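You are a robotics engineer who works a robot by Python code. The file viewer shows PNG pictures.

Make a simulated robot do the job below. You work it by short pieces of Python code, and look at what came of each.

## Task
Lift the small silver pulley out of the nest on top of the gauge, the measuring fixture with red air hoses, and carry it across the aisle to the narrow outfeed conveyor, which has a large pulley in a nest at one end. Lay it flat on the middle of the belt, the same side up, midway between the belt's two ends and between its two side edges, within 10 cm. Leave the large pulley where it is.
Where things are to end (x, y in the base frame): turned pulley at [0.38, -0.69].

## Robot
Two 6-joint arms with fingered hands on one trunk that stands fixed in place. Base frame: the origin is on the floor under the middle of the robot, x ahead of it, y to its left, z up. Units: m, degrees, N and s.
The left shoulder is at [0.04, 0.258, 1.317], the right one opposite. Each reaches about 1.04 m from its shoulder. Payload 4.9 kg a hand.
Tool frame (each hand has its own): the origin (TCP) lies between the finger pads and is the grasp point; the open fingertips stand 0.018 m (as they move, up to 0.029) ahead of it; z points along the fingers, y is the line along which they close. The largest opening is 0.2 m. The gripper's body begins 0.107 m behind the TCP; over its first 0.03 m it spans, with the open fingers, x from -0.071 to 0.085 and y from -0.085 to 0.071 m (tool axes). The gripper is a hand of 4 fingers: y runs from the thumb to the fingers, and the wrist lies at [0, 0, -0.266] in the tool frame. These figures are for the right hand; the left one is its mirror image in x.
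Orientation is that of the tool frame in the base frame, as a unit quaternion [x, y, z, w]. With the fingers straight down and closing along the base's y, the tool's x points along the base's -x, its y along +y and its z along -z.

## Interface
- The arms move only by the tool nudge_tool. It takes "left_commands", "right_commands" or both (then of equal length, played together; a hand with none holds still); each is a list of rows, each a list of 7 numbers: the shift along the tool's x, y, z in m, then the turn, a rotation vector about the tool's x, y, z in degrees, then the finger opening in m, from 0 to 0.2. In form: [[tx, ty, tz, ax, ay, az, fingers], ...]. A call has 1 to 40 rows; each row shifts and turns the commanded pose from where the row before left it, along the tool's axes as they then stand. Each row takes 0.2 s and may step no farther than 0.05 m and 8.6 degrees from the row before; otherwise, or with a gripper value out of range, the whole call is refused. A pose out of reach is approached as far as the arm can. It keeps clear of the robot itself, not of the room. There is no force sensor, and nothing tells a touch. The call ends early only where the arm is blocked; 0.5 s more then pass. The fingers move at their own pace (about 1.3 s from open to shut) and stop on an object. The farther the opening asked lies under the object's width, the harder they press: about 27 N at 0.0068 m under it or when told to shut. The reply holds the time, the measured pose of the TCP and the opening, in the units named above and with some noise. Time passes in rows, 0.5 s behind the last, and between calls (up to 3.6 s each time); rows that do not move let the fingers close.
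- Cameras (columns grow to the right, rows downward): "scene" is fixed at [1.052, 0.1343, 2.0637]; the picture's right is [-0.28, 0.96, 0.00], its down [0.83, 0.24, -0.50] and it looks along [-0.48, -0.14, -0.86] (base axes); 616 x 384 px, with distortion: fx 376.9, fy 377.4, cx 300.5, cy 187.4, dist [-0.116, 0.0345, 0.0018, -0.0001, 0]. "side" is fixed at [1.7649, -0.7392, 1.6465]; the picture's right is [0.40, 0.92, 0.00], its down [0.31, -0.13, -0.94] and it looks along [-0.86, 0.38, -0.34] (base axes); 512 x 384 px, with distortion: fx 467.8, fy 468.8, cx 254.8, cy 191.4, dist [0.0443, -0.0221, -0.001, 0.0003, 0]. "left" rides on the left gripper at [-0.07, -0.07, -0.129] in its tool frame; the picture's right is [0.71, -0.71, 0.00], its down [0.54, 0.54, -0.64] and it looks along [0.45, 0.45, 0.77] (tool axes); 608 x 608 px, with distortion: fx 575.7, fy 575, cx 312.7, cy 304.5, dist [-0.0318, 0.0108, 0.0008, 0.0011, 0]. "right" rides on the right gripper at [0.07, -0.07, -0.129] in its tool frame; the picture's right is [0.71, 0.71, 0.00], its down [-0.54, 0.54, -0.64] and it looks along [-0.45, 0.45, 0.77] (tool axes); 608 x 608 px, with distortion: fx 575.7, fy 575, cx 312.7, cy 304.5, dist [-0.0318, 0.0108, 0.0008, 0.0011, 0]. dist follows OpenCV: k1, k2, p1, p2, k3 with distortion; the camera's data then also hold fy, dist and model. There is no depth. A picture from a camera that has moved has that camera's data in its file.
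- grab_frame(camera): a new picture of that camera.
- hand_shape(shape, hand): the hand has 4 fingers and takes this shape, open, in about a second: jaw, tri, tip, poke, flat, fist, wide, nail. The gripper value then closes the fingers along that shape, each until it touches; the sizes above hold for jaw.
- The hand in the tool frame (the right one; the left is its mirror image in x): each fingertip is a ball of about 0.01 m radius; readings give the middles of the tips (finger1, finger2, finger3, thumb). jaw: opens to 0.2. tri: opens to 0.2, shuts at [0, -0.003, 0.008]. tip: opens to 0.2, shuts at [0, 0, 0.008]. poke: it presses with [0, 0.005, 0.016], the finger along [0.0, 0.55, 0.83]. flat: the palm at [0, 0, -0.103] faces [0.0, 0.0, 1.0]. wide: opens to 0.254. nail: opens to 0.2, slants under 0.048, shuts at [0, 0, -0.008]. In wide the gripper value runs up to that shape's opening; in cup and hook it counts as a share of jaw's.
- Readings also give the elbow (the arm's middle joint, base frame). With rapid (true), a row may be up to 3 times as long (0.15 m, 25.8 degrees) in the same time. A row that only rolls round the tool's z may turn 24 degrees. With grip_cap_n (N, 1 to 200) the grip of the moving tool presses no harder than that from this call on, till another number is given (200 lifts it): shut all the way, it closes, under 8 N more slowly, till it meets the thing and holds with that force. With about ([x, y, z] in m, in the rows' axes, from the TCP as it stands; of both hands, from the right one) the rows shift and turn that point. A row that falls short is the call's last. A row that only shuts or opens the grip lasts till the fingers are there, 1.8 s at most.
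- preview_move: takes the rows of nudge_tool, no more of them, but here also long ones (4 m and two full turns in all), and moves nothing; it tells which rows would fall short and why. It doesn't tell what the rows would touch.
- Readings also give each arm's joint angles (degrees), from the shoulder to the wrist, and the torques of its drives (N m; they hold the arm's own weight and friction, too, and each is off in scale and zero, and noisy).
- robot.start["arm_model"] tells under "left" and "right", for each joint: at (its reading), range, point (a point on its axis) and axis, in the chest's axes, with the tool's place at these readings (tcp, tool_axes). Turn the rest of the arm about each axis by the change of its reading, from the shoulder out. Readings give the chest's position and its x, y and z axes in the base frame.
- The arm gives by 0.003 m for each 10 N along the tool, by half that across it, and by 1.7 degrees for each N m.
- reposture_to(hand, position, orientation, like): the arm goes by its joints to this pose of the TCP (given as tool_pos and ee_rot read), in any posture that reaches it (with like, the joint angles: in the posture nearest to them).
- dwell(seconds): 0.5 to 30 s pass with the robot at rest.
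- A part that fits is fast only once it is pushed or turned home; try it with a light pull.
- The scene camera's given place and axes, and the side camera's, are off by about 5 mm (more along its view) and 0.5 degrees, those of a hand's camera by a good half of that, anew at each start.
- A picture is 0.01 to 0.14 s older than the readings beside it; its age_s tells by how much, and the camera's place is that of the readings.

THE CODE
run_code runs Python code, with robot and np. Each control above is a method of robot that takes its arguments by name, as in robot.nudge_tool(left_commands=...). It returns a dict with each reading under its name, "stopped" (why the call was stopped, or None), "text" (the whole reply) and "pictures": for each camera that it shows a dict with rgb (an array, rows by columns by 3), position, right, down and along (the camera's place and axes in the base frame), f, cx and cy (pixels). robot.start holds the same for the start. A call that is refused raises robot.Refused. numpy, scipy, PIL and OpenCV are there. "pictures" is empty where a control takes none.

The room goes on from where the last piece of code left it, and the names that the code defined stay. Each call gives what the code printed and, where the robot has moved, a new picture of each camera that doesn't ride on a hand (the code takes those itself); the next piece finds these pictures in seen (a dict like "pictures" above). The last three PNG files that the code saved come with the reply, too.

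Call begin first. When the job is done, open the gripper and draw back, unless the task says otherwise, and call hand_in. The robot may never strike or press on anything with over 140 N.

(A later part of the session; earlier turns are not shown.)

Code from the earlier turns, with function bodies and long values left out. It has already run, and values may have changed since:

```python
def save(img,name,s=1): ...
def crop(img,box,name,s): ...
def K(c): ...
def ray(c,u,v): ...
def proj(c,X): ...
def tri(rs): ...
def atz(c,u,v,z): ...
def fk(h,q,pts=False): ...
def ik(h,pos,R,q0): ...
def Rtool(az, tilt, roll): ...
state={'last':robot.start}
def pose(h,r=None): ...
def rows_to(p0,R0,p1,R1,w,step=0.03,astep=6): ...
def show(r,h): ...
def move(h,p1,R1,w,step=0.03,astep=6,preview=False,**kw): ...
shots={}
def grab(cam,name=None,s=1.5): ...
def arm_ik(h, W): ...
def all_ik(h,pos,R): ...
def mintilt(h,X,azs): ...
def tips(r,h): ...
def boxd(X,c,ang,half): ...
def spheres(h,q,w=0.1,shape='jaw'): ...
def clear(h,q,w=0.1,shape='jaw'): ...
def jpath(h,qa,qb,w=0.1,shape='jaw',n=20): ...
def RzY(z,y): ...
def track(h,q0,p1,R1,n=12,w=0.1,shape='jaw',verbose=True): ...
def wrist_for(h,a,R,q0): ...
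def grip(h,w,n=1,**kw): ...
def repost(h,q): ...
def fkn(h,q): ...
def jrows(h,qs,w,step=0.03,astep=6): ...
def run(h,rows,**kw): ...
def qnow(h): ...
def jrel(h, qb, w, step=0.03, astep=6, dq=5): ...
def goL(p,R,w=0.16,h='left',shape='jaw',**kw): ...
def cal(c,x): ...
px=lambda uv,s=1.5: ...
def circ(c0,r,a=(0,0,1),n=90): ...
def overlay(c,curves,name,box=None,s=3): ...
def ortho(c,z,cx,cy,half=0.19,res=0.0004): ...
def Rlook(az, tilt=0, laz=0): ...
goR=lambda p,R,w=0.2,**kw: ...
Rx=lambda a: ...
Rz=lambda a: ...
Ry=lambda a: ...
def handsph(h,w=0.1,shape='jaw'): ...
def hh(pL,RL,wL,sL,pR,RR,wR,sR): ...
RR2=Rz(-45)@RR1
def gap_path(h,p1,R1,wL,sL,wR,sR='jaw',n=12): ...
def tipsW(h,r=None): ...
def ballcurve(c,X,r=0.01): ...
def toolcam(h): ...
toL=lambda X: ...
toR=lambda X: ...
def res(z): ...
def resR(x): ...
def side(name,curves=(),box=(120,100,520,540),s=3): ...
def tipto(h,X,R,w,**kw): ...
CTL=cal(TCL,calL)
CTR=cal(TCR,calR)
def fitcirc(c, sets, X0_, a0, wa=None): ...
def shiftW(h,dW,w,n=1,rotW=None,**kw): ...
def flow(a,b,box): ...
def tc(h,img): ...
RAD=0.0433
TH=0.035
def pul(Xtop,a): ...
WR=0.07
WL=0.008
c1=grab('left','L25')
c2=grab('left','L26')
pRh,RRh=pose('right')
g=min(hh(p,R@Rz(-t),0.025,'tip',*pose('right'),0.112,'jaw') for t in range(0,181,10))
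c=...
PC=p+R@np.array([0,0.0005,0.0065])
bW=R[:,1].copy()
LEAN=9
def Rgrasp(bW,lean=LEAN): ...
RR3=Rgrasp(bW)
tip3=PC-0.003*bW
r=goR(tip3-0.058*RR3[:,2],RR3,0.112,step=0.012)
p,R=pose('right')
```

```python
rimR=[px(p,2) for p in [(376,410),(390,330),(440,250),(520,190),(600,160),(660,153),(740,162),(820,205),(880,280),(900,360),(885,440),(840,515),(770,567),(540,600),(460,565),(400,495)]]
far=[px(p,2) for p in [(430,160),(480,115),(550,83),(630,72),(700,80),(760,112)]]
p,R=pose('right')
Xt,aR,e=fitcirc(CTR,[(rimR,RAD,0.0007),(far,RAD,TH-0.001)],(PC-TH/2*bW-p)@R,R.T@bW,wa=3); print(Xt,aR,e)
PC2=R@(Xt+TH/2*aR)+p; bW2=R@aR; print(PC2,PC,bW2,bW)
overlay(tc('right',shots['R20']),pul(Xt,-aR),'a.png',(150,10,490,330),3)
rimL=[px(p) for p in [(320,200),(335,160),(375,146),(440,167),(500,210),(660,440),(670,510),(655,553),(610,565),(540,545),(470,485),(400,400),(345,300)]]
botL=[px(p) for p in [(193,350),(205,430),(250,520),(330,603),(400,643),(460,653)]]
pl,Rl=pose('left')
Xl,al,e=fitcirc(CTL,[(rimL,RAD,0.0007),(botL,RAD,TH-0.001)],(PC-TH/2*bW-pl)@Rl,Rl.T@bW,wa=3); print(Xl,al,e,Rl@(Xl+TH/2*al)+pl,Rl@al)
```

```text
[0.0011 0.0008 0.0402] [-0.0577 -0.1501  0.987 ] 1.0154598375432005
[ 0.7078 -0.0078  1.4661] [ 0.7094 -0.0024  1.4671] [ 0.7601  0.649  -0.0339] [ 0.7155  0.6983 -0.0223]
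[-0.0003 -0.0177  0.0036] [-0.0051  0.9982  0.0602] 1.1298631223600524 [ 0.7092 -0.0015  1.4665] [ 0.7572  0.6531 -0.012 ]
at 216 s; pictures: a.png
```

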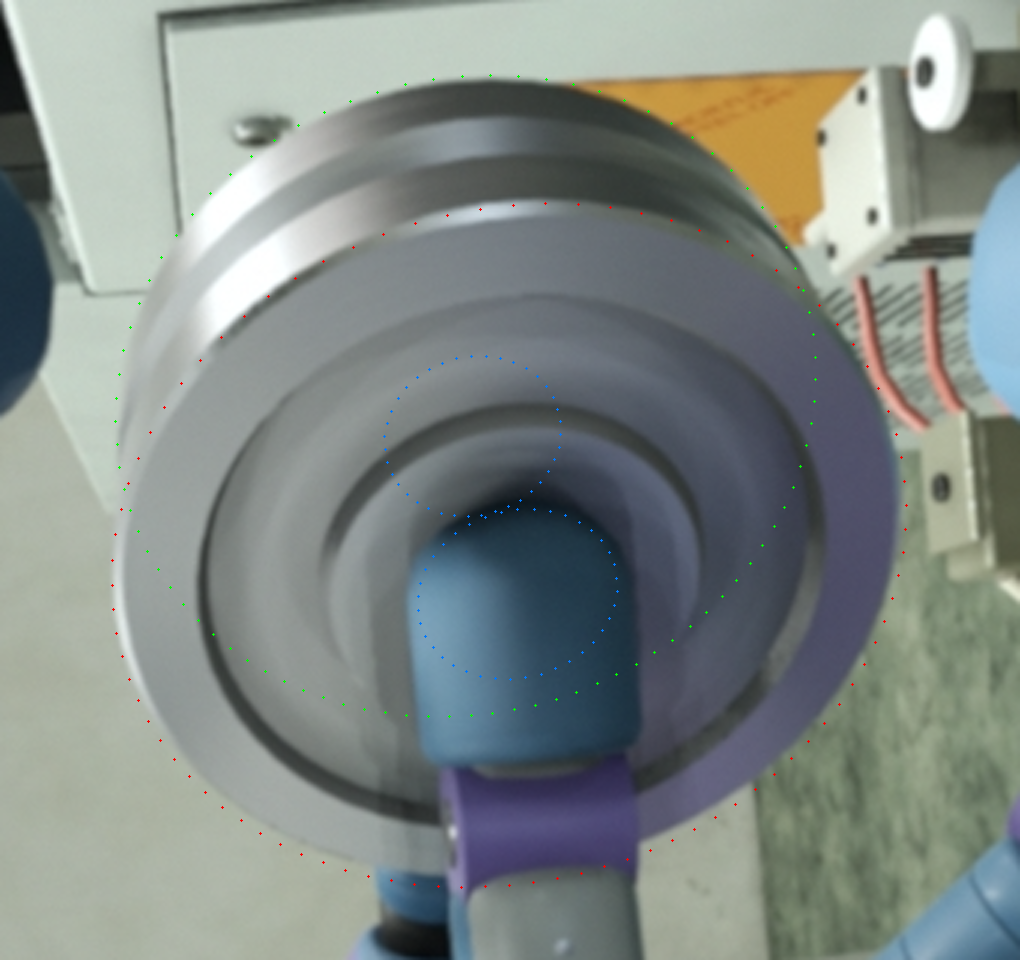

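```python
PC=np.array([0.709,-0.003,1.466]); bW=np.array([0.758,0.651,-0.02]); bW/=np.linalg.norm(bW)
RR3=Rgrasp(bW); tip3=PC-0.0025*bW
pl,Rl=pose('left')
for s_ in [0.05,0.04,0.02,0]:
    print(s_,[round(hh(pl,Rl,wl,sl,tip3-(0.008+s_)*RR3[:,2],RR3,wr,'jaw'),3) for wl,sl,wr in [(0.02,'tip',0.112),(0.02,'tip',0.085),(0.05,'tip',0.085)]])
r=tipto('right',tip3-0.04*RR3[:,2],RR3,0.112,step=0.008,astep=1.5)
r=tipto('right',tip3,RR3,0.112,step=0.007)
grip('right',0.098)
grab('right','R21'); grab('left','L29'); print((tipsW('right')-PC)@bW, np.linalg.norm(np.cross(tipsW('right')-PC,bW),axis=1))
```

```text
0.05 [np.float64(0.017), np.float64(0.008), np.float64(0.007)]
0.04 [np.float64(0.018), np.float64(0.008), np.float64(0.01)]
0.02 [np.float64(0.023), np.float64(0.015), np.float64(0.018)]
0 [np.float64(0.024), np.float64(0.022), np.float64(0.021)]
right t 216.9 stopped None pos [ 0.6713 -0.034   1.4748] z [ 0.749   0.6379 -0.1792] y [-0.5533  0.4535 -0.6987] w 0.1119 q [56.1, -12.6, 0.0, 112.7, 66.4, -115.9, -107.9] tq [24.49, -2.37, 0.46, 6.63, 0.09, 1.15, 0.07]
right t 218.6 stopped None pos [ 0.7016 -0.0089  1.4684] z [ 0.749   0.6379 -0.1792] y [-0.5533  0.4535 -0.6987] w 0.1119 q [56.3, -16.2, 0.0, 107.4, 59.7, -110.0, -114.3] tq [25.84, -3.36, 1.03, 7.46, 0.18, 1.28, 0.0]
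right jaw 0.0953 [[0.0585, -0.0004, 0.0077], [0.0001, 0.0581, 0.0087], [-0.0568, 0.0001, 0.0074], [0.0, -0.0583, 0.0086]]
[-0.0085 -0.0072  0.0045  0.0055] [0.0571 0.0575 0.0575 0.0582]
at 220 s; pictures: scene, side, R21.png, L29.png
```

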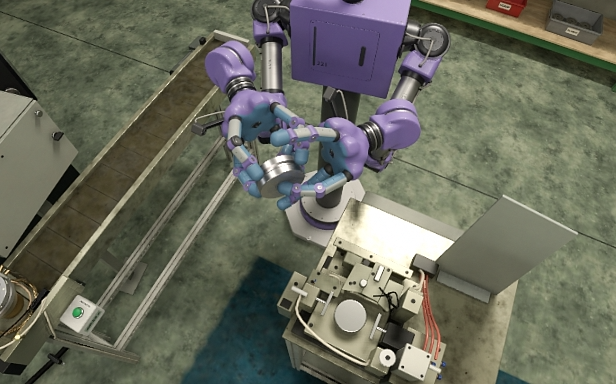

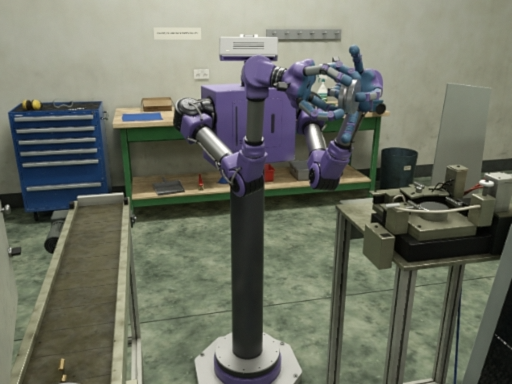

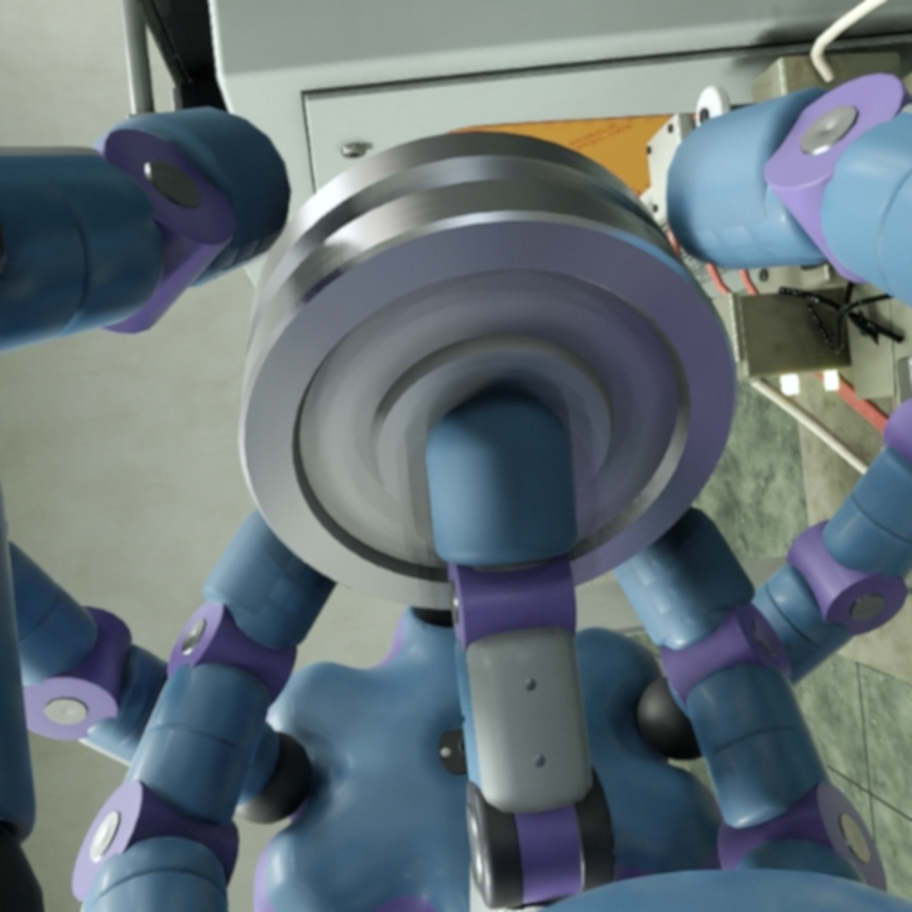

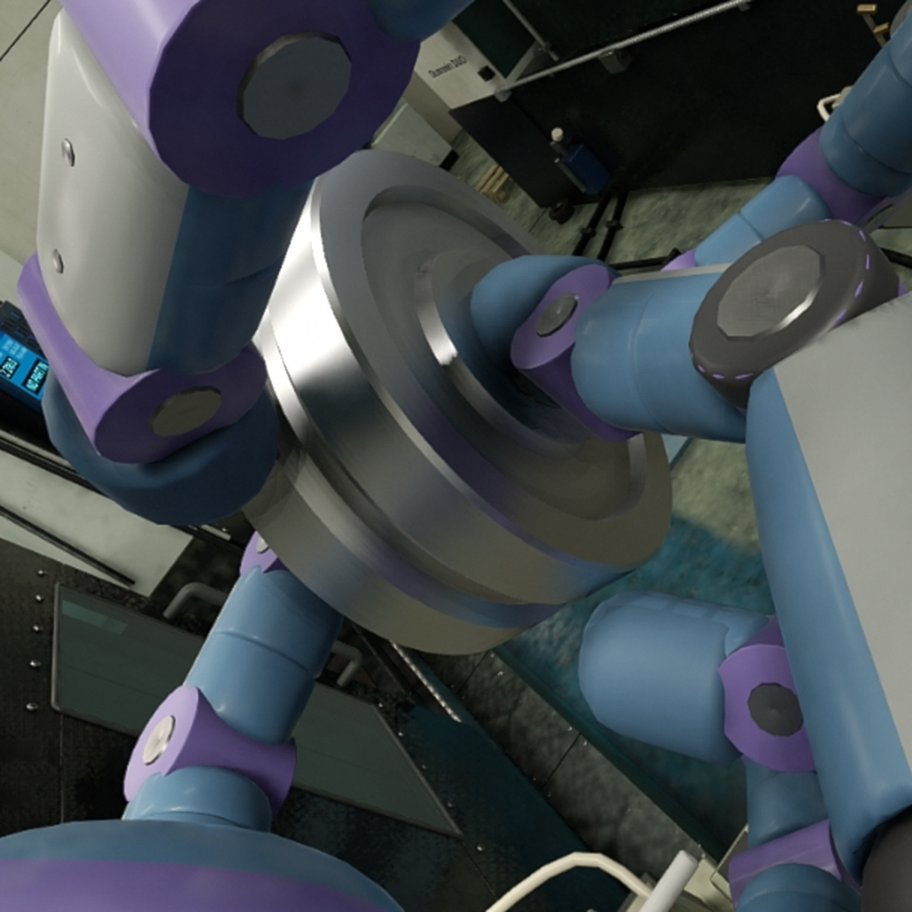

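```python
rimR=[px(p) for p in [(239,440),(250,370),(290,305),(350,252),(430,220),(510,211),(590,224),(660,258),(715,315),(736,390),(722,460),(680,520),(610,570),(400,602),(320,572),(260,512)]]
far=[px(p) for p in [(320,185),(370,155),(430,136),(490,131),(550,143),(600,168)]]
p,R=pose('right')
Xt,aR,e=fitcirc(CTR,[(rimR,RAD,0.0007),(far,RAD,TH-0.001)],(PC-TH/2*bW-p)@R,R.T@bW,wa=3); print(Xt,aR,e)
T=np.array(state['last']['right_fingertips']); print('depth under top',(T-Xt)@aR,'radius',np.linalg.norm(np.cross(T-Xt,aR),axis=1))
print(R@(Xt+TH/2*aR)+p,R@aR)
overlay(tc('right',shots['R21']),pul(Xt,-aR),'a.png',(120,60,520,440),3)
```

```text
[ 0.0025  0.0006 -0.0076] [-0.077  -0.0798  0.9938] 1.1028612250599001
depth under top [0.011  0.0118 0.0195 0.021 ] radius [0.057  0.0586 0.0579 0.0575]
[ 0.7097 -0.0035  1.4664] [ 0.7605  0.6457 -0.069 ]
at 220 s; pictures: a.png
```

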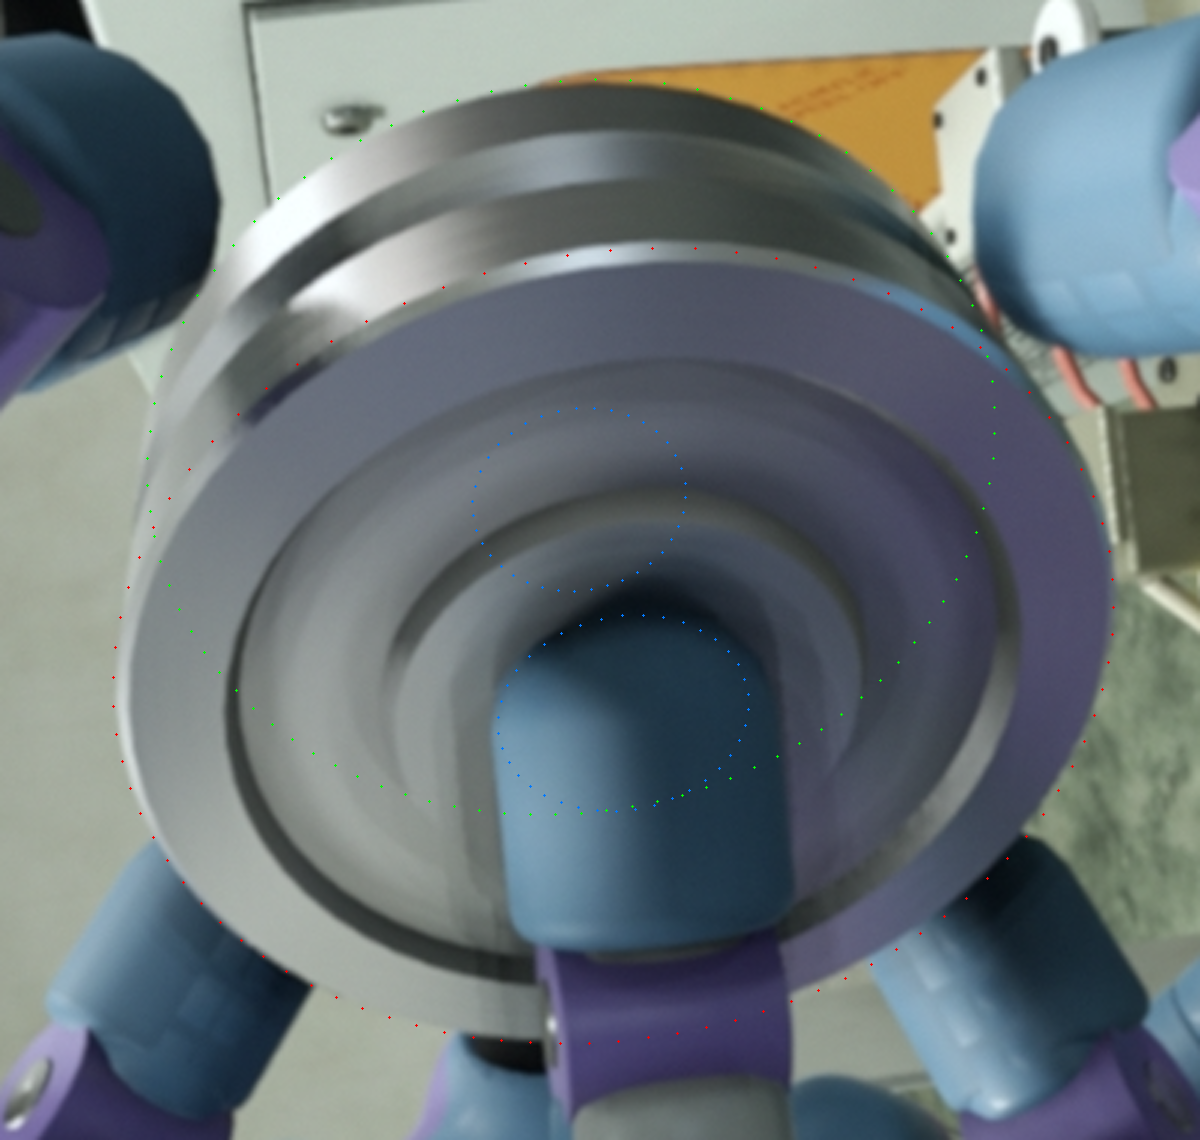

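```python
r=shiftW('right',-0.001*RR3[:,2],0.098)
grip('right',0.09); grip('right',WR); r=robot.dwell(seconds=1.5); state['last']=r; tips(r,'right'); tips(r,'left'); show(r,'right'); show(r,'left')
grab('right','R22'); grab('left','L30')
```

```text
right t 220.3 stopped None pos [ 0.7014 -0.0094  1.468 ] z [ 0.7509  0.6363 -0.1767] y [-0.5507  0.4556 -0.6994] w 0.0974 q [56.3, -16.0, 0.0, 107.5, 60.0, -110.1, -114.2] tq [24.7, -3.1, 1.34, 7.59, 0.22, 1.29, 0.06]
right jaw 0.0895 [[0.0565, -0.0008, 0.0089], [-0.0002, 0.055, 0.0091], [-0.0558, 0.0, 0.0089], [0.0003, -0.0561, 0.0084]]
right jaw 0.0843 [[0.0521, 0.001, 0.008], [0.0006, 0.0529, 0.0079], [-0.0504, -0.0007, 0.008], [0.0, -0.0515, 0.0081]]
right jaw 0.0843 [[0.0521, 0.001, 0.008], [0.0006, 0.0529, 0.0079], [-0.0504, -0.0007, 0.008], [0.0, -0.0515, 0.0081]]
left tip 0.0242 [[-0.114, -0.0002, 0.0079], [0.0004, 0.0203, 0.007], [0.1135, -0.0003, 0.0057], [-0.0002, -0.0183, 0.0062]]
right t 223.8 stopped None pos [ 0.7017 -0.0107  1.4687] z [ 0.7519  0.6352 -0.1767] y [-0.5494  0.4555 -0.7005] w 0.0843 q [56.3, -16.0, 0.0, 107.4, 59.9, -109.9, -114.3] tq [26.28, -2.71, 1.0, 8.9, 0.4, 1.34, 0.06]
left t 223.8 stopped None pos [0.7058 0.0022 1.4662] z [ 0.6976 -0.7165  0.0027] y [ 0.7164  0.6974 -0.0173] w 0.0242 q [50.3, -13.5, 0.0, 108.0, 63.5, -92.8, 99.6] tq [36.81, -4.26, -0.44, 8.9, 0.69, 3.15, 0.01]
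at 224 s; pictures: scene, side, R22.png, L30.png
```

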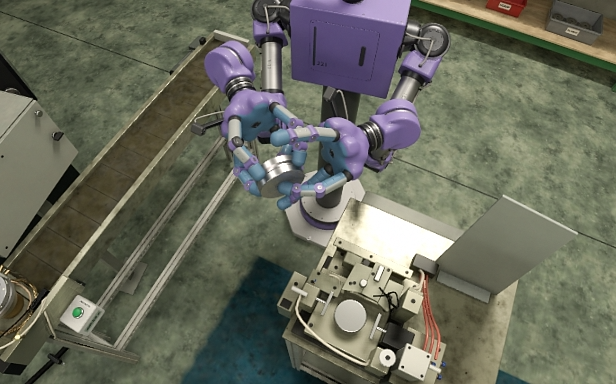

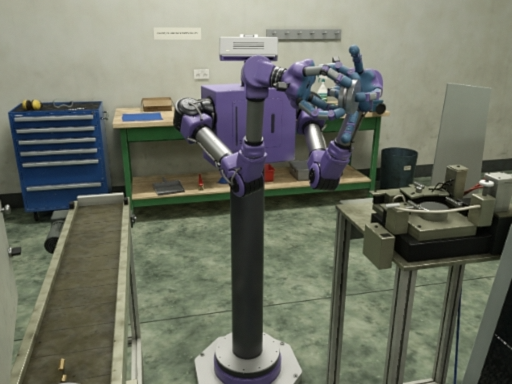

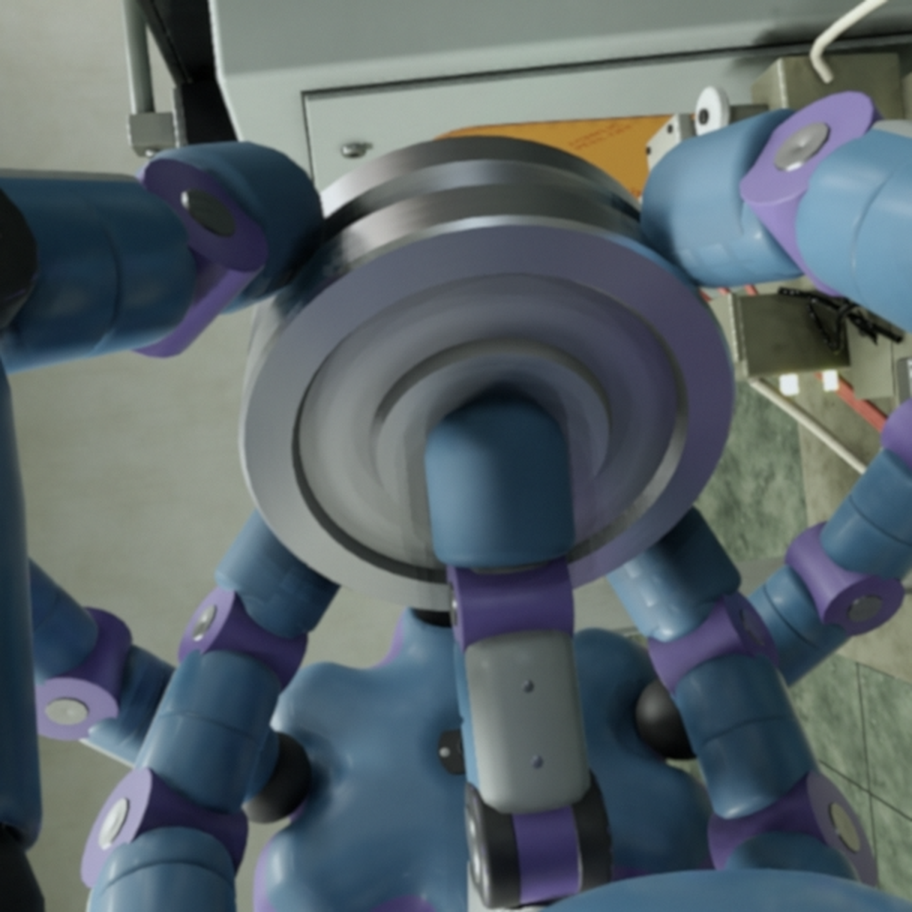

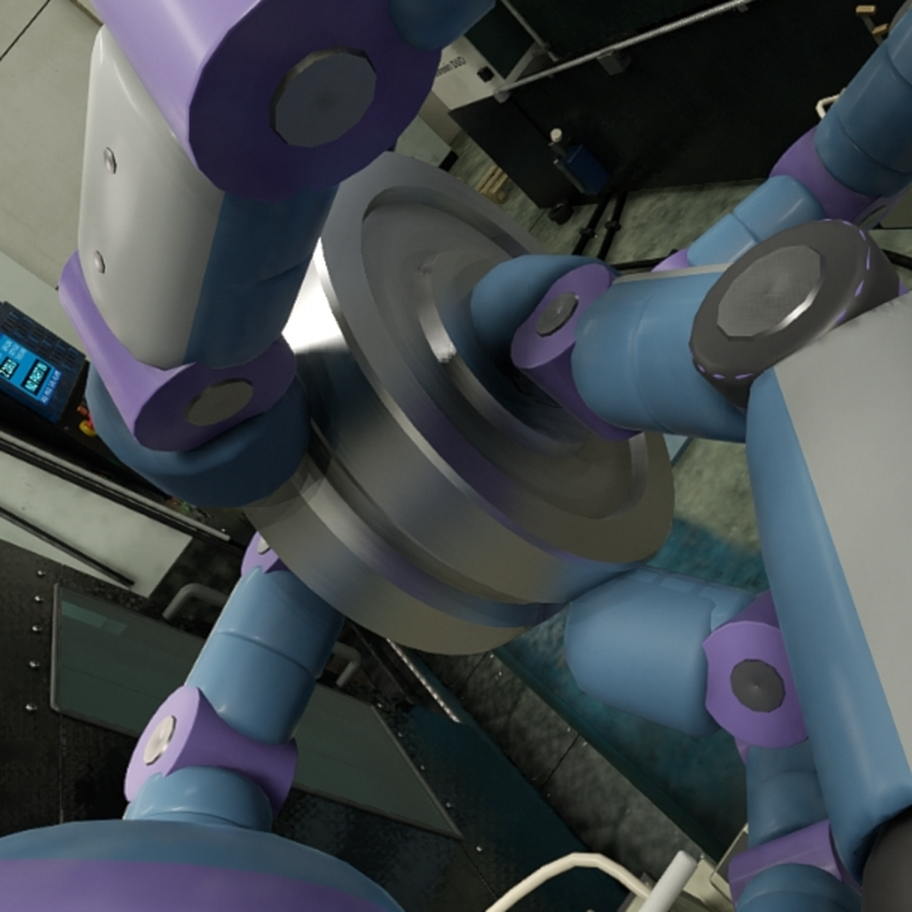

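```python
grip('left',0.03); r=robot.dwell(seconds=1.0); state['last']=r; tips(r,'right'); tips(r,'left')
c=grab('right','R23'); fl=flow(shots['R22'],c,(230,90,430,240)); print(fl)
if np.hypot(*fl[0])<5 and abs(r['right_width']-0.085)<0.004:
    grip('left',0.054); r=robot.dwell(seconds=1.0); state['last']=r; tips(r,'right'); tips(r,'left'); show(r,'right'); show(r,'left')
    c=grab('right','R24'); print(flow(shots['R22'],c,(230,90,430,240))); grab('left','L31')
```

```text
left tip 0.0309 [[-0.1378, -0.0004, -0.0069], [0.0006, 0.021, 0.0063], [0.1376, 0.0003, -0.007], [0.0009, -0.0224, 0.0077]]
right jaw 0.0847 [[0.0521, 0.001, 0.008], [0.0006, 0.0529, 0.0079], [-0.0504, -0.0007, 0.008], [-0.0005, -0.05, 0.0077]]
left tip 0.0291 [[-0.1366, 0.0003, -0.0058], [0.0003, 0.0227, 0.0072], [0.1375, 0.0004, -0.0057], [-0.0001, -0.0224, 0.008]]
((0.2930723711616565, 0.4622740450670051), 0.8438664604187012)
left tip 0.0549 [[-0.1464, -0.0005, -0.0124], [-0.0003, 0.0371, 0.0075], [0.1472, -0.0008, -0.0132], [0.0001, -0.0372, 0.0074]]
right jaw 0.0848 [[0.0523, 0.0006, 0.0087], [0.0006, 0.0529, 0.0079], [-0.0504, -0.0007, 0.008], [-0.0005, -0.05, 0.0077]]
left tip 0.0551 [[-0.1464, -0.0005, -0.0124], [-0.0003, 0.0371, 0.0075], [0.1472, -0.0008, -0.0132], [0.0001, -0.0372, 0.0074]]
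right t 228.6 stopped None pos [ 0.7009 -0.0097  1.4675] z [ 0.7481  0.6383 -0.1815] y [-0.5546  0.4512 -0.6991] w 0.0848 q [56.2, -16.1, 0.0, 107.5, 59.9, -110.2, -114.2] tq [29.12, -3.43, 0.86, 10.81, 0.44, 2.23, 0.01]
left t 228.6 stopped None pos [0.7063 0.0022 1.4661] z [ 0.6985 -0.7156  0.0021] y [ 0.7156  0.6984 -0.016 ] w 0.0551 q [50.2, -13.5, 0.0, 107.9, 63.4, -92.6, 99.4] tq [33.46, -4.76, -0.2, 7.59, 0.73, 1.82, 0.0]
((0.7065781254112977, 0.7992625256669186), 0.70390591990153)
at 229 s; pictures: scene, side, R23.png, R24.png, L31.png
```

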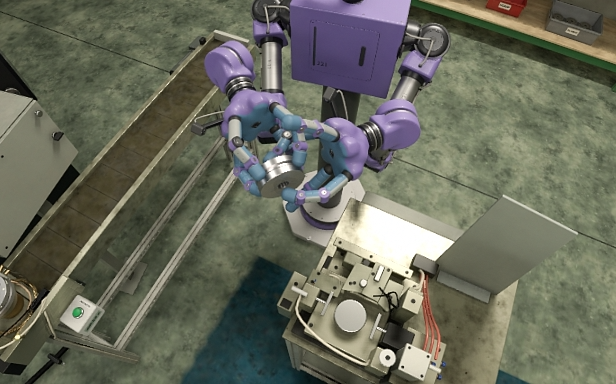

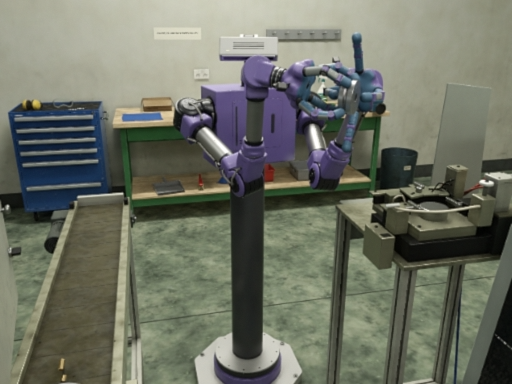

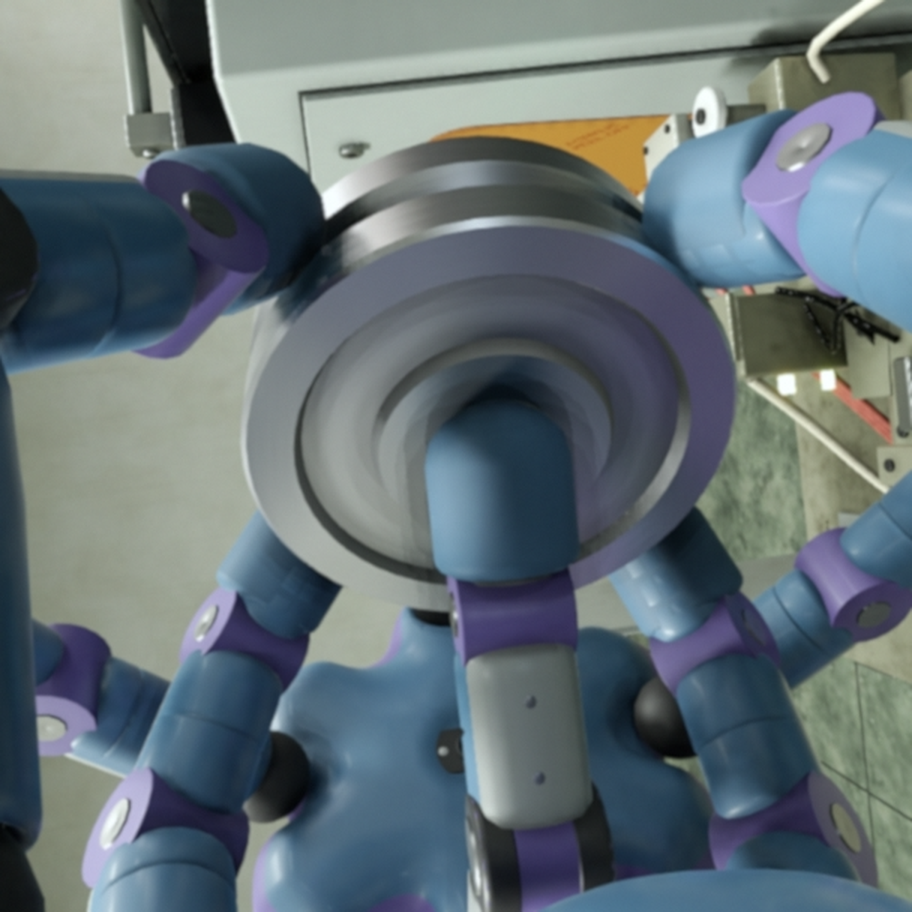

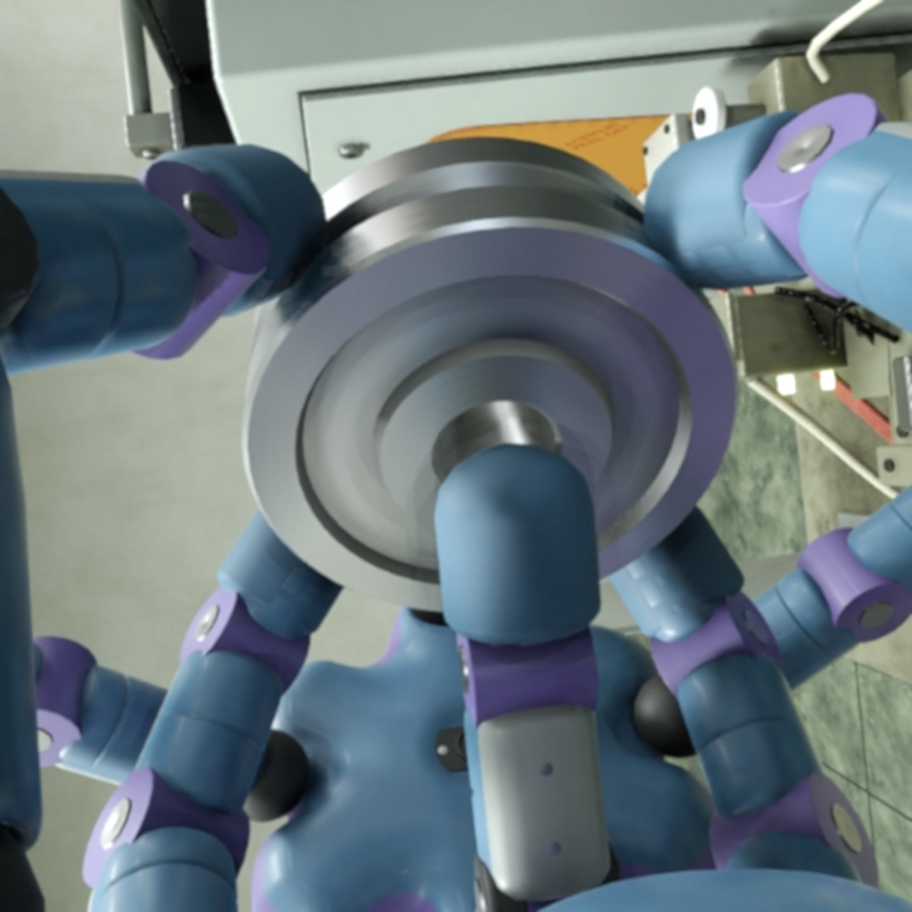

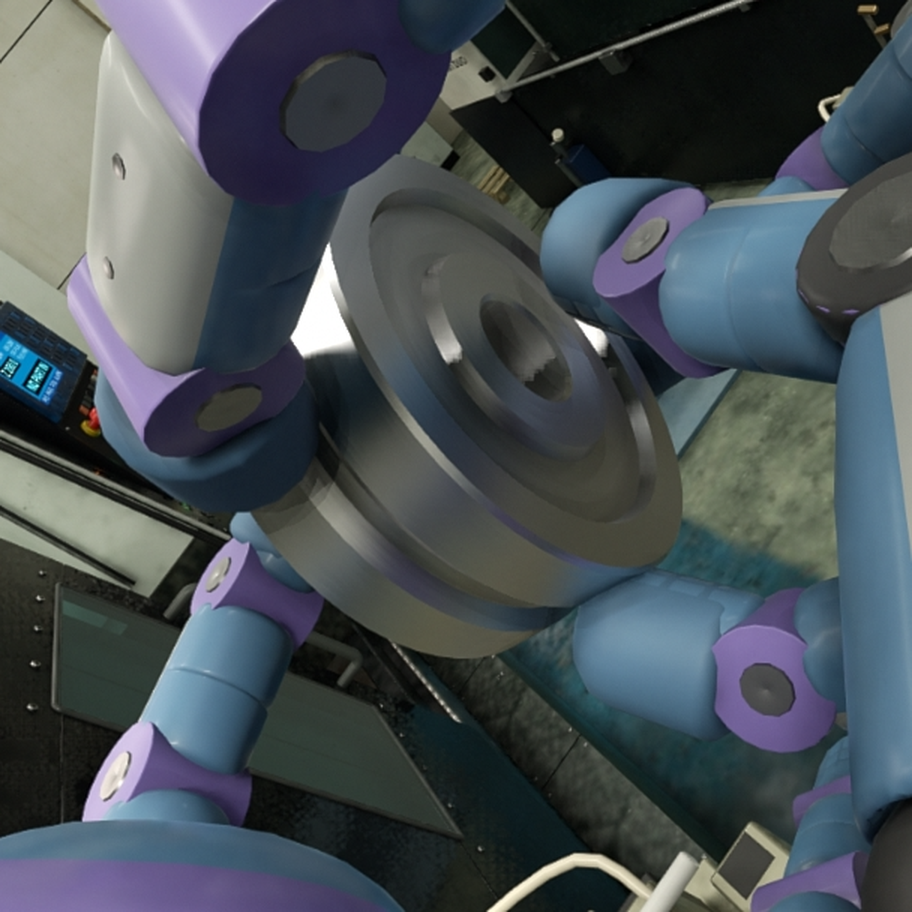

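```python
pl,Rl=pose('left')
assert gap_path('left',pl-0.14*Rl[:,2],Rl,0.055,'tip',0.085)>0.008
r=shiftW('left',-0.06*Rl[:,2],0.054,n=8); grab('left','L32'); state['L32']=state['last']
r=shiftW('left',-0.08*Rl[:,2],0.054,n=6)
grab('right','R25')
```

```text
hand gap 0.019
left t 230.7 stopped None pos [0.6626 0.0428 1.4652] z [ 0.6998 -0.7143  0.004 ] y [ 0.7143  0.6997 -0.0167] w 0.0554 q [47.9, -6.2, 0.0, 116.3, 71.1, -96.9, 107.0] tq [32.48, -1.98, -0.26, 6.3, 0.62, 1.77, -0.02]
left t 232.3 stopped None pos [0.6076 0.1007 1.4675] z [ 0.7011 -0.713   0.0021] y [ 0.713  0.701 -0.016] w 0.0554 q [45.1, 11.3, 0.0, 125.5, 82.6, -93.5, 116.5] tq [29.58, 2.07, -0.73, 4.32, 0.17, 1.7, -0.01]
at 232 s; pictures: scene, side, L32.png, R25.png
```

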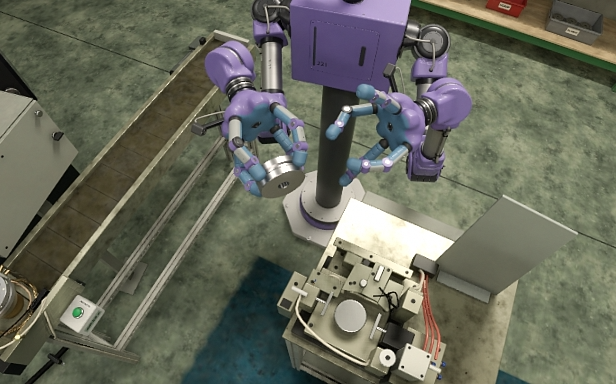

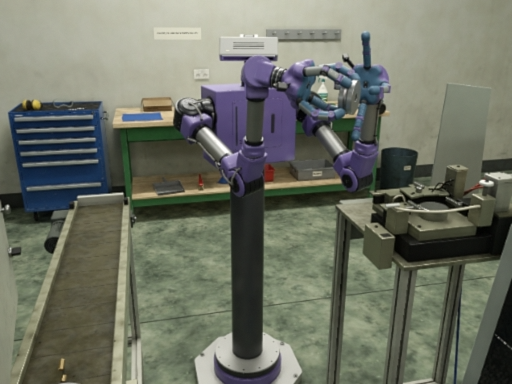

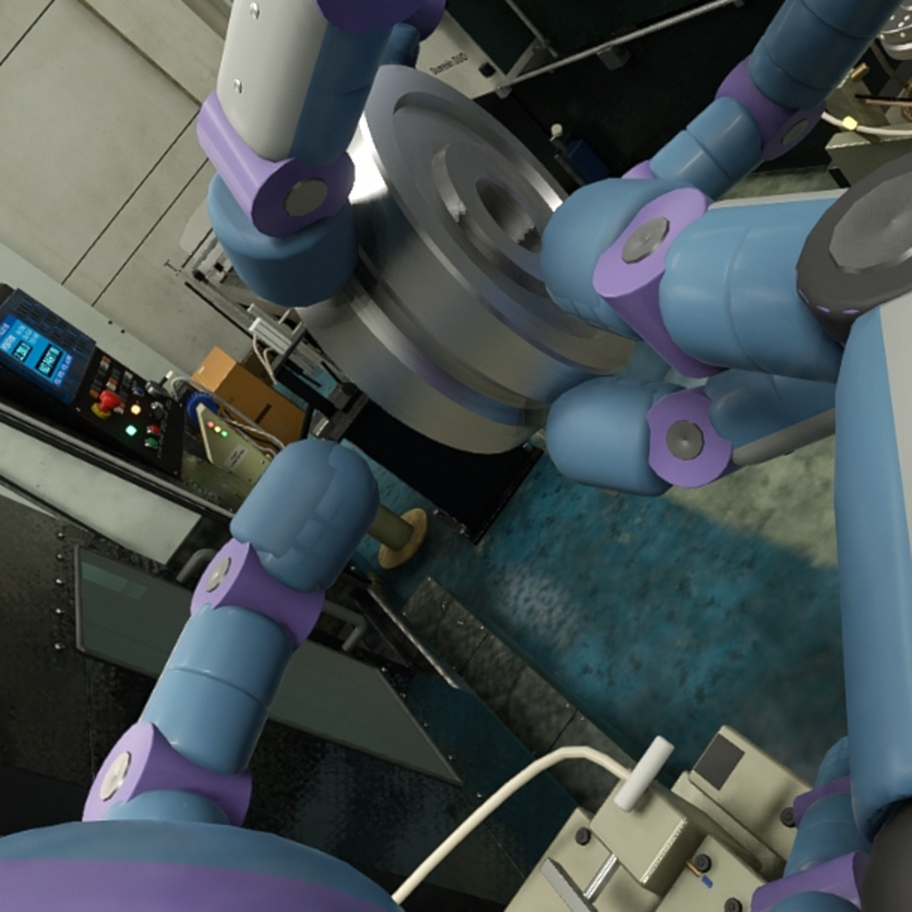

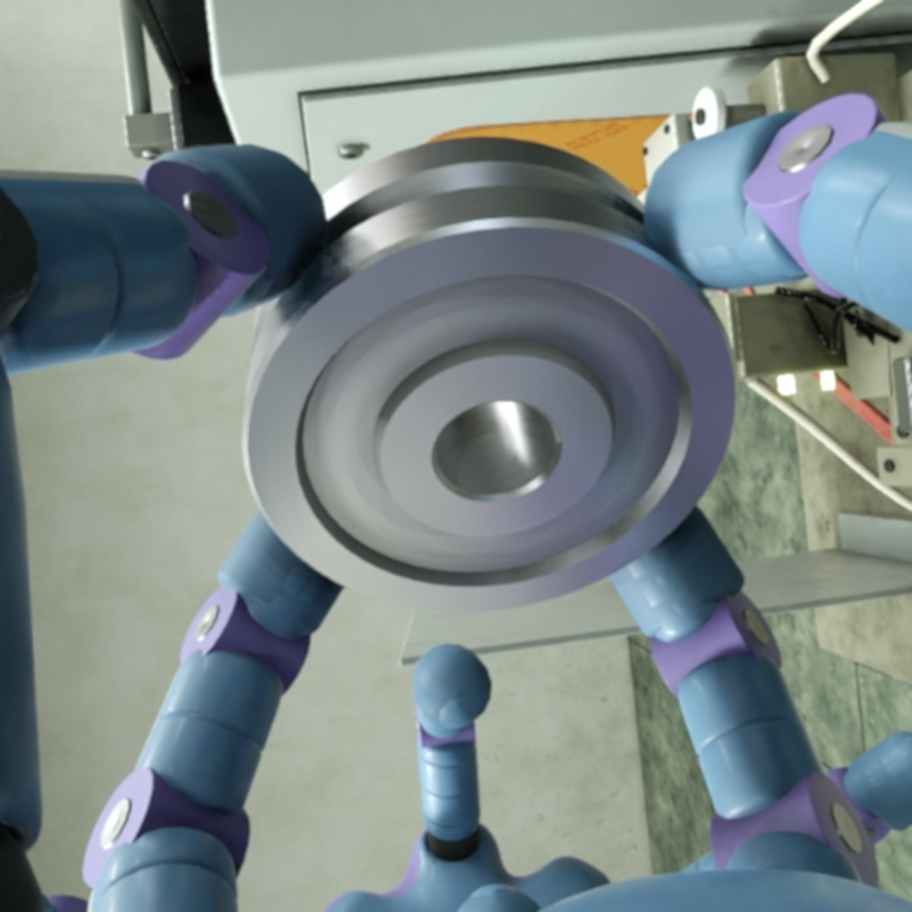

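```python
rimR=[px(p) for p in [(243,440),(252,375),(350,256),(430,225),(510,216),(590,228),(660,261),(715,316),(736,390),(724,458),(682,520),(610,574),(540,601),(470,610),(400,603),(325,574),(264,512)]]
far=[px(p) for p in [(335,183),(380,158),(430,143),(490,138),(550,149),(600,171)]]
p,R=pose('right')
Xt,aR,e=fitcirc(CTR,[(rimR,RAD,0.0009),(far,RAD,TH-0.0015)],Xt,aR,wa=5); print('R',Xt,aR,e)
overlay(tc('right',shots['R25']),pul(Xt,-aR),'a.png',(120,60,520,440),3)
rimL=[px(p) for p in [(331,235),(400,155),(450,172),(510,218),(660,410),(680,470),(680,530),(655,566),(600,568),(540,541),(470,478),(400,392),(350,305)]]
botL=[px(p) for p in [(255,517),(290,563),(340,608),(400,645),(460,657)]]
Xl,al,e=fitcirc(CTL,[(rimL,RAD,0.0009),(botL,RAD,TH-0.0015)],Xl,al,wa=5); print('L',R.T@(Rl@Xl+pl-p),R.T@Rl@al,e)
overlay(tc('left',shots['L31']),pul(Xl,-al),'b.png',(120,80,500,460),3)
aRL=R.T@Rl@al
```

```text
R [ 0.002   0.0016 -0.0071] [-0.0735 -0.0686  0.9949] 0.928702539179056
L [-0.0003  0.0036 -0.0075] [-0.1208 -0.1     0.9876] 1.5131881446887994
at 232 s; pictures: a.png, b.png
```

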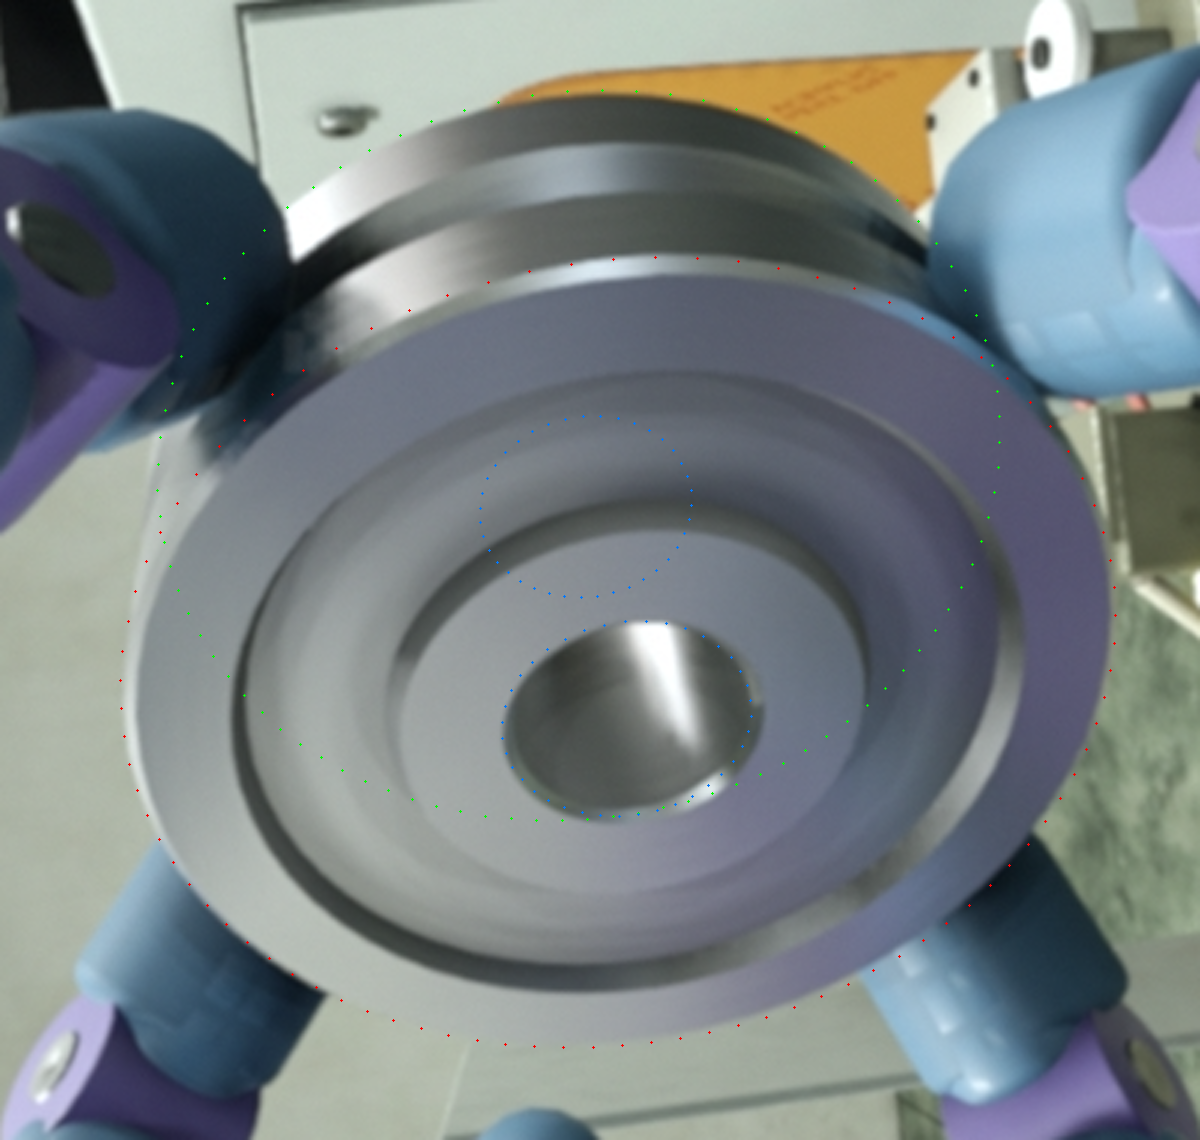

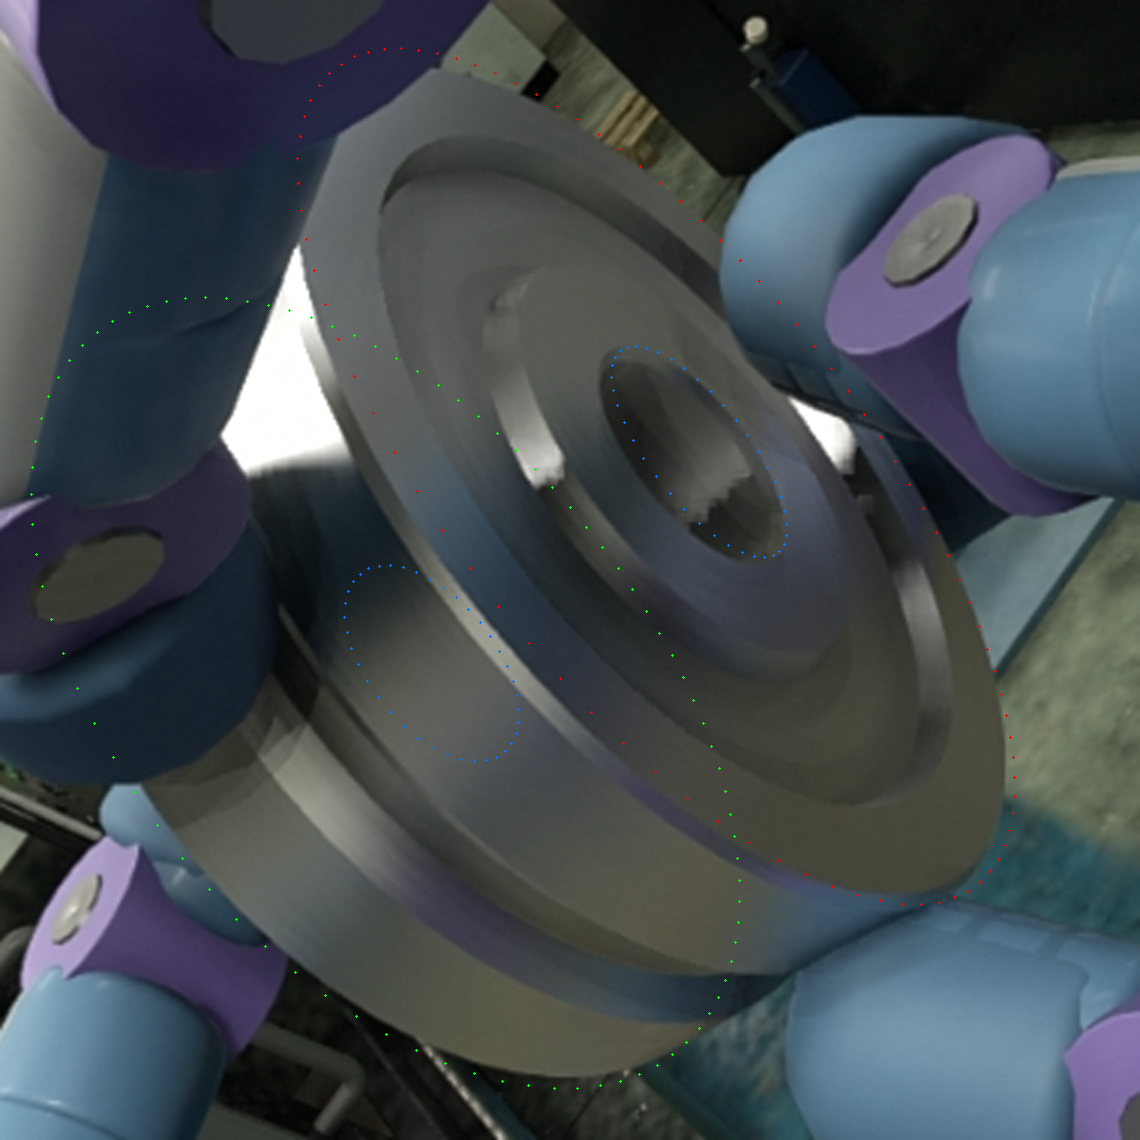

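```python
bT=(aR+aRL)/2; bT/=np.linalg.norm(bT); XtT=np.array([0.0012,0.0015,-0.0073]); print(bT,np.degrees(np.arccos(bT[2])))
def Rplace(bT,az=180):
    # tool pose that makes the pulley flat, fingers leaning toward heading az
    u=np.array([0,0,1.])-bT*bT[2]; u/=np.linalg.norm(u)
    A=np.stack([bT,u,np.cross(bT,u)],1); uw=np.array([np.cos(np.radians(az)),np.sin(np.radians(az)),0]); bw=np.array([0,0,-1.])
    return np.stack([bw,uw,np.cross(bw,uw)],1)@A.T
RP=Rplace(bT,185); print(RP, 'cam',RP@[.07,-.07,0])
ZB=0.901
def tcp_for(x,y,zbottom,R=None):
    R=RP if R is None else R
    return np.array([x,y,zbottom+TH])-R@XtT
for x in [0.41,0.415,0.42,0.425,0.43]:
    print(x,[ (np.round(ik('right',tcp_for(x,-0.703,ZB+dz),RP,[0,75,0,83,113,-100,-100])[0][:2]),round(ik('right',tcp_for(x,-0.703,ZB+dz),RP,[0,75,0,83,113,-100,-100])[1],4)) for dz in (0,0.02,0.04)])
qab,e=ik('right',tcp_for(0.48,-0.70,ZB+0.09),RP,[0,75,0,83,113,-100,-100]); print(np.round(qab),e)
p,R=pose('right')
qa=track('right',qnow('right'),p-0.12*R[:,2],R,w=0.085)
qm=np.array([38,45,0,100,108,-112,-100.])
jpath('right',qa,qm,w=0.085); jpath('right',qm,qab,w=0.085)
```

```text
[-0.0972 -0.0843  0.9917] 7.392765045894555
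[[-0.689  -0.7134 -0.1282]
 [-0.7183  0.6957 -0.0112]
 [ 0.0972  0.0843 -0.9917]] cam [ 0.0017 -0.099   0.0009]
0.41 [(array([-17.,  90.]), np.float64(0.0016)), (array([-14.,  90.]), np.float64(0.0056)), (array([-12.,  90.]), np.float64(0.0089))]
0.415 [(array([-10.,  83.]), np.float64(0.0)), (array([-14.,  90.]), np.float64(0.002)), (array([-12.,  90.]), np.float64(0.0053))]
0.42 [(array([-5., 79.]), np.float64(0.0)), (array([-8., 84.]), np.float64(0.0)), (array([-12.,  90.]), np.float64(0.0017))]
0.425 [(array([-2., 76.]), np.float64(0.0)), (array([-3., 79.]), np.float64(0.0)), (array([-5., 83.]), np.float64(0.0))]
0.43 [(array([ 1., 73.]), np.float64(0.0)), (array([ 1., 76.]), np.float64(0.0)), (array([ 0., 79.]), np.float64(0.0))]
[  26.   61.    0.   76.  121. -156.  -83.] 3.797786198714171e-16
track end [  57.   -1.    0.  122.   83. -124.  -93.] err 0.0000 maxstep 2 {'trunk': 0.02, 'col': 0.13}
to [ 0.677 -0.378  1.211] z [ 0.57  0.44 -0.69] dev 0.05 sink 0.00 {'conv': 0.15, 'trunk': 0.05, 'head': 0.19, 'col': 0.16}
to [ 0.481 -0.7    1.019] z [-0.13 -0.01 -0.99] dev 0.04 sink 0.00 {'conv': 0.07, 'trunk': 0.15, 'cab': 0.15}
at 232 s; pictures: none, as the robot has not moved
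```

```python
qab,e=ik('right',tcp_for(0.46,-0.703,ZB+0.08),RP,qab); print(np.round(qab),e); jpath('right',qm,qab,w=0.085)
r=shiftW('right',-0.12*R[:,2],WR,n=9)
r=run('right',jrel('right',qm,WR,step=0.02,astep=3.5,dq=3)); tips(r,'right')
c=grab('right','R26'); print(flow(shots['R25'],c,(230,200,430,370)))
if abs(r['right_width']-0.085)<0.004:
    r=run('right',jrel('right',qab,WR,step=0.02,astep=3.5,dq=3)); tips(r,'right')
    c=grab('right','R27'); print(flow(shots['R25'],c,(230,200,430,370)))
```

```text
[  18.   67.    0.   79.  120. -144.  -89.] 7.619042234539581e-16
to [ 0.461 -0.703  1.009] z [-0.13 -0.01 -0.99] dev 0.05 sink 0.00 {'conv': 0.06, 'trunk': 0.15, 'cab': 0.14}
right t 234.6 stopped None pos [ 0.6103 -0.0859  1.4894] z [ 0.7481  0.6383 -0.1815] y [-0.5546  0.4512 -0.6991] w 0.0847 q [56.9, -0.6, 0.0, 121.9, 82.8, -123.9, -93.0] tq [26.54, -0.37, 1.31, 5.32, -0.03, 1.8, 0.11]
right t 240.5 stopped None pos [ 0.6796 -0.3747  1.2077] z [ 0.5681  0.4493 -0.6894] y [-0.7971  0.5087 -0.3253] w 0.0847 q [38.0, 44.3, 0.0, 99.6, 107.6, -111.9, -100.4] tq [25.65, 10.34, 1.43, 10.73, 0.5, 1.73, 0.07]
right jaw 0.0847 [[0.0515, 0.0013, 0.0088], [-0.0003, 0.0531, 0.008], [-0.0504, -0.0007, 0.008], [-0.0005, -0.05, 0.0077]]
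((-0.21768304000895, -0.7004689144323919), 0.4385698867373996)
right t 246.7 stopped None pos [ 0.4608 -0.7049  1.0096] z [-0.1224 -0.0135 -0.9924] y [-0.7205  0.6889  0.0795] w 0.0848 q [18.7, 67.1, 0.0, 79.1, 119.2, -144.2, -90.2] tq [18.19, 22.59, 0.67, 8.16, -0.29, -0.1, -0.05]
right jaw 0.0848 [[0.0515, 0.0013, 0.0088], [-0.0003, 0.0531, 0.008], [-0.0504, -0.0007, 0.008], [-0.0005, -0.05, 0.0077]]
((-0.5577070081255755, -35.41290638151651), -0.03271363025241428)
at 247 s; pictures: scene, side, R26.png, R27.png
```

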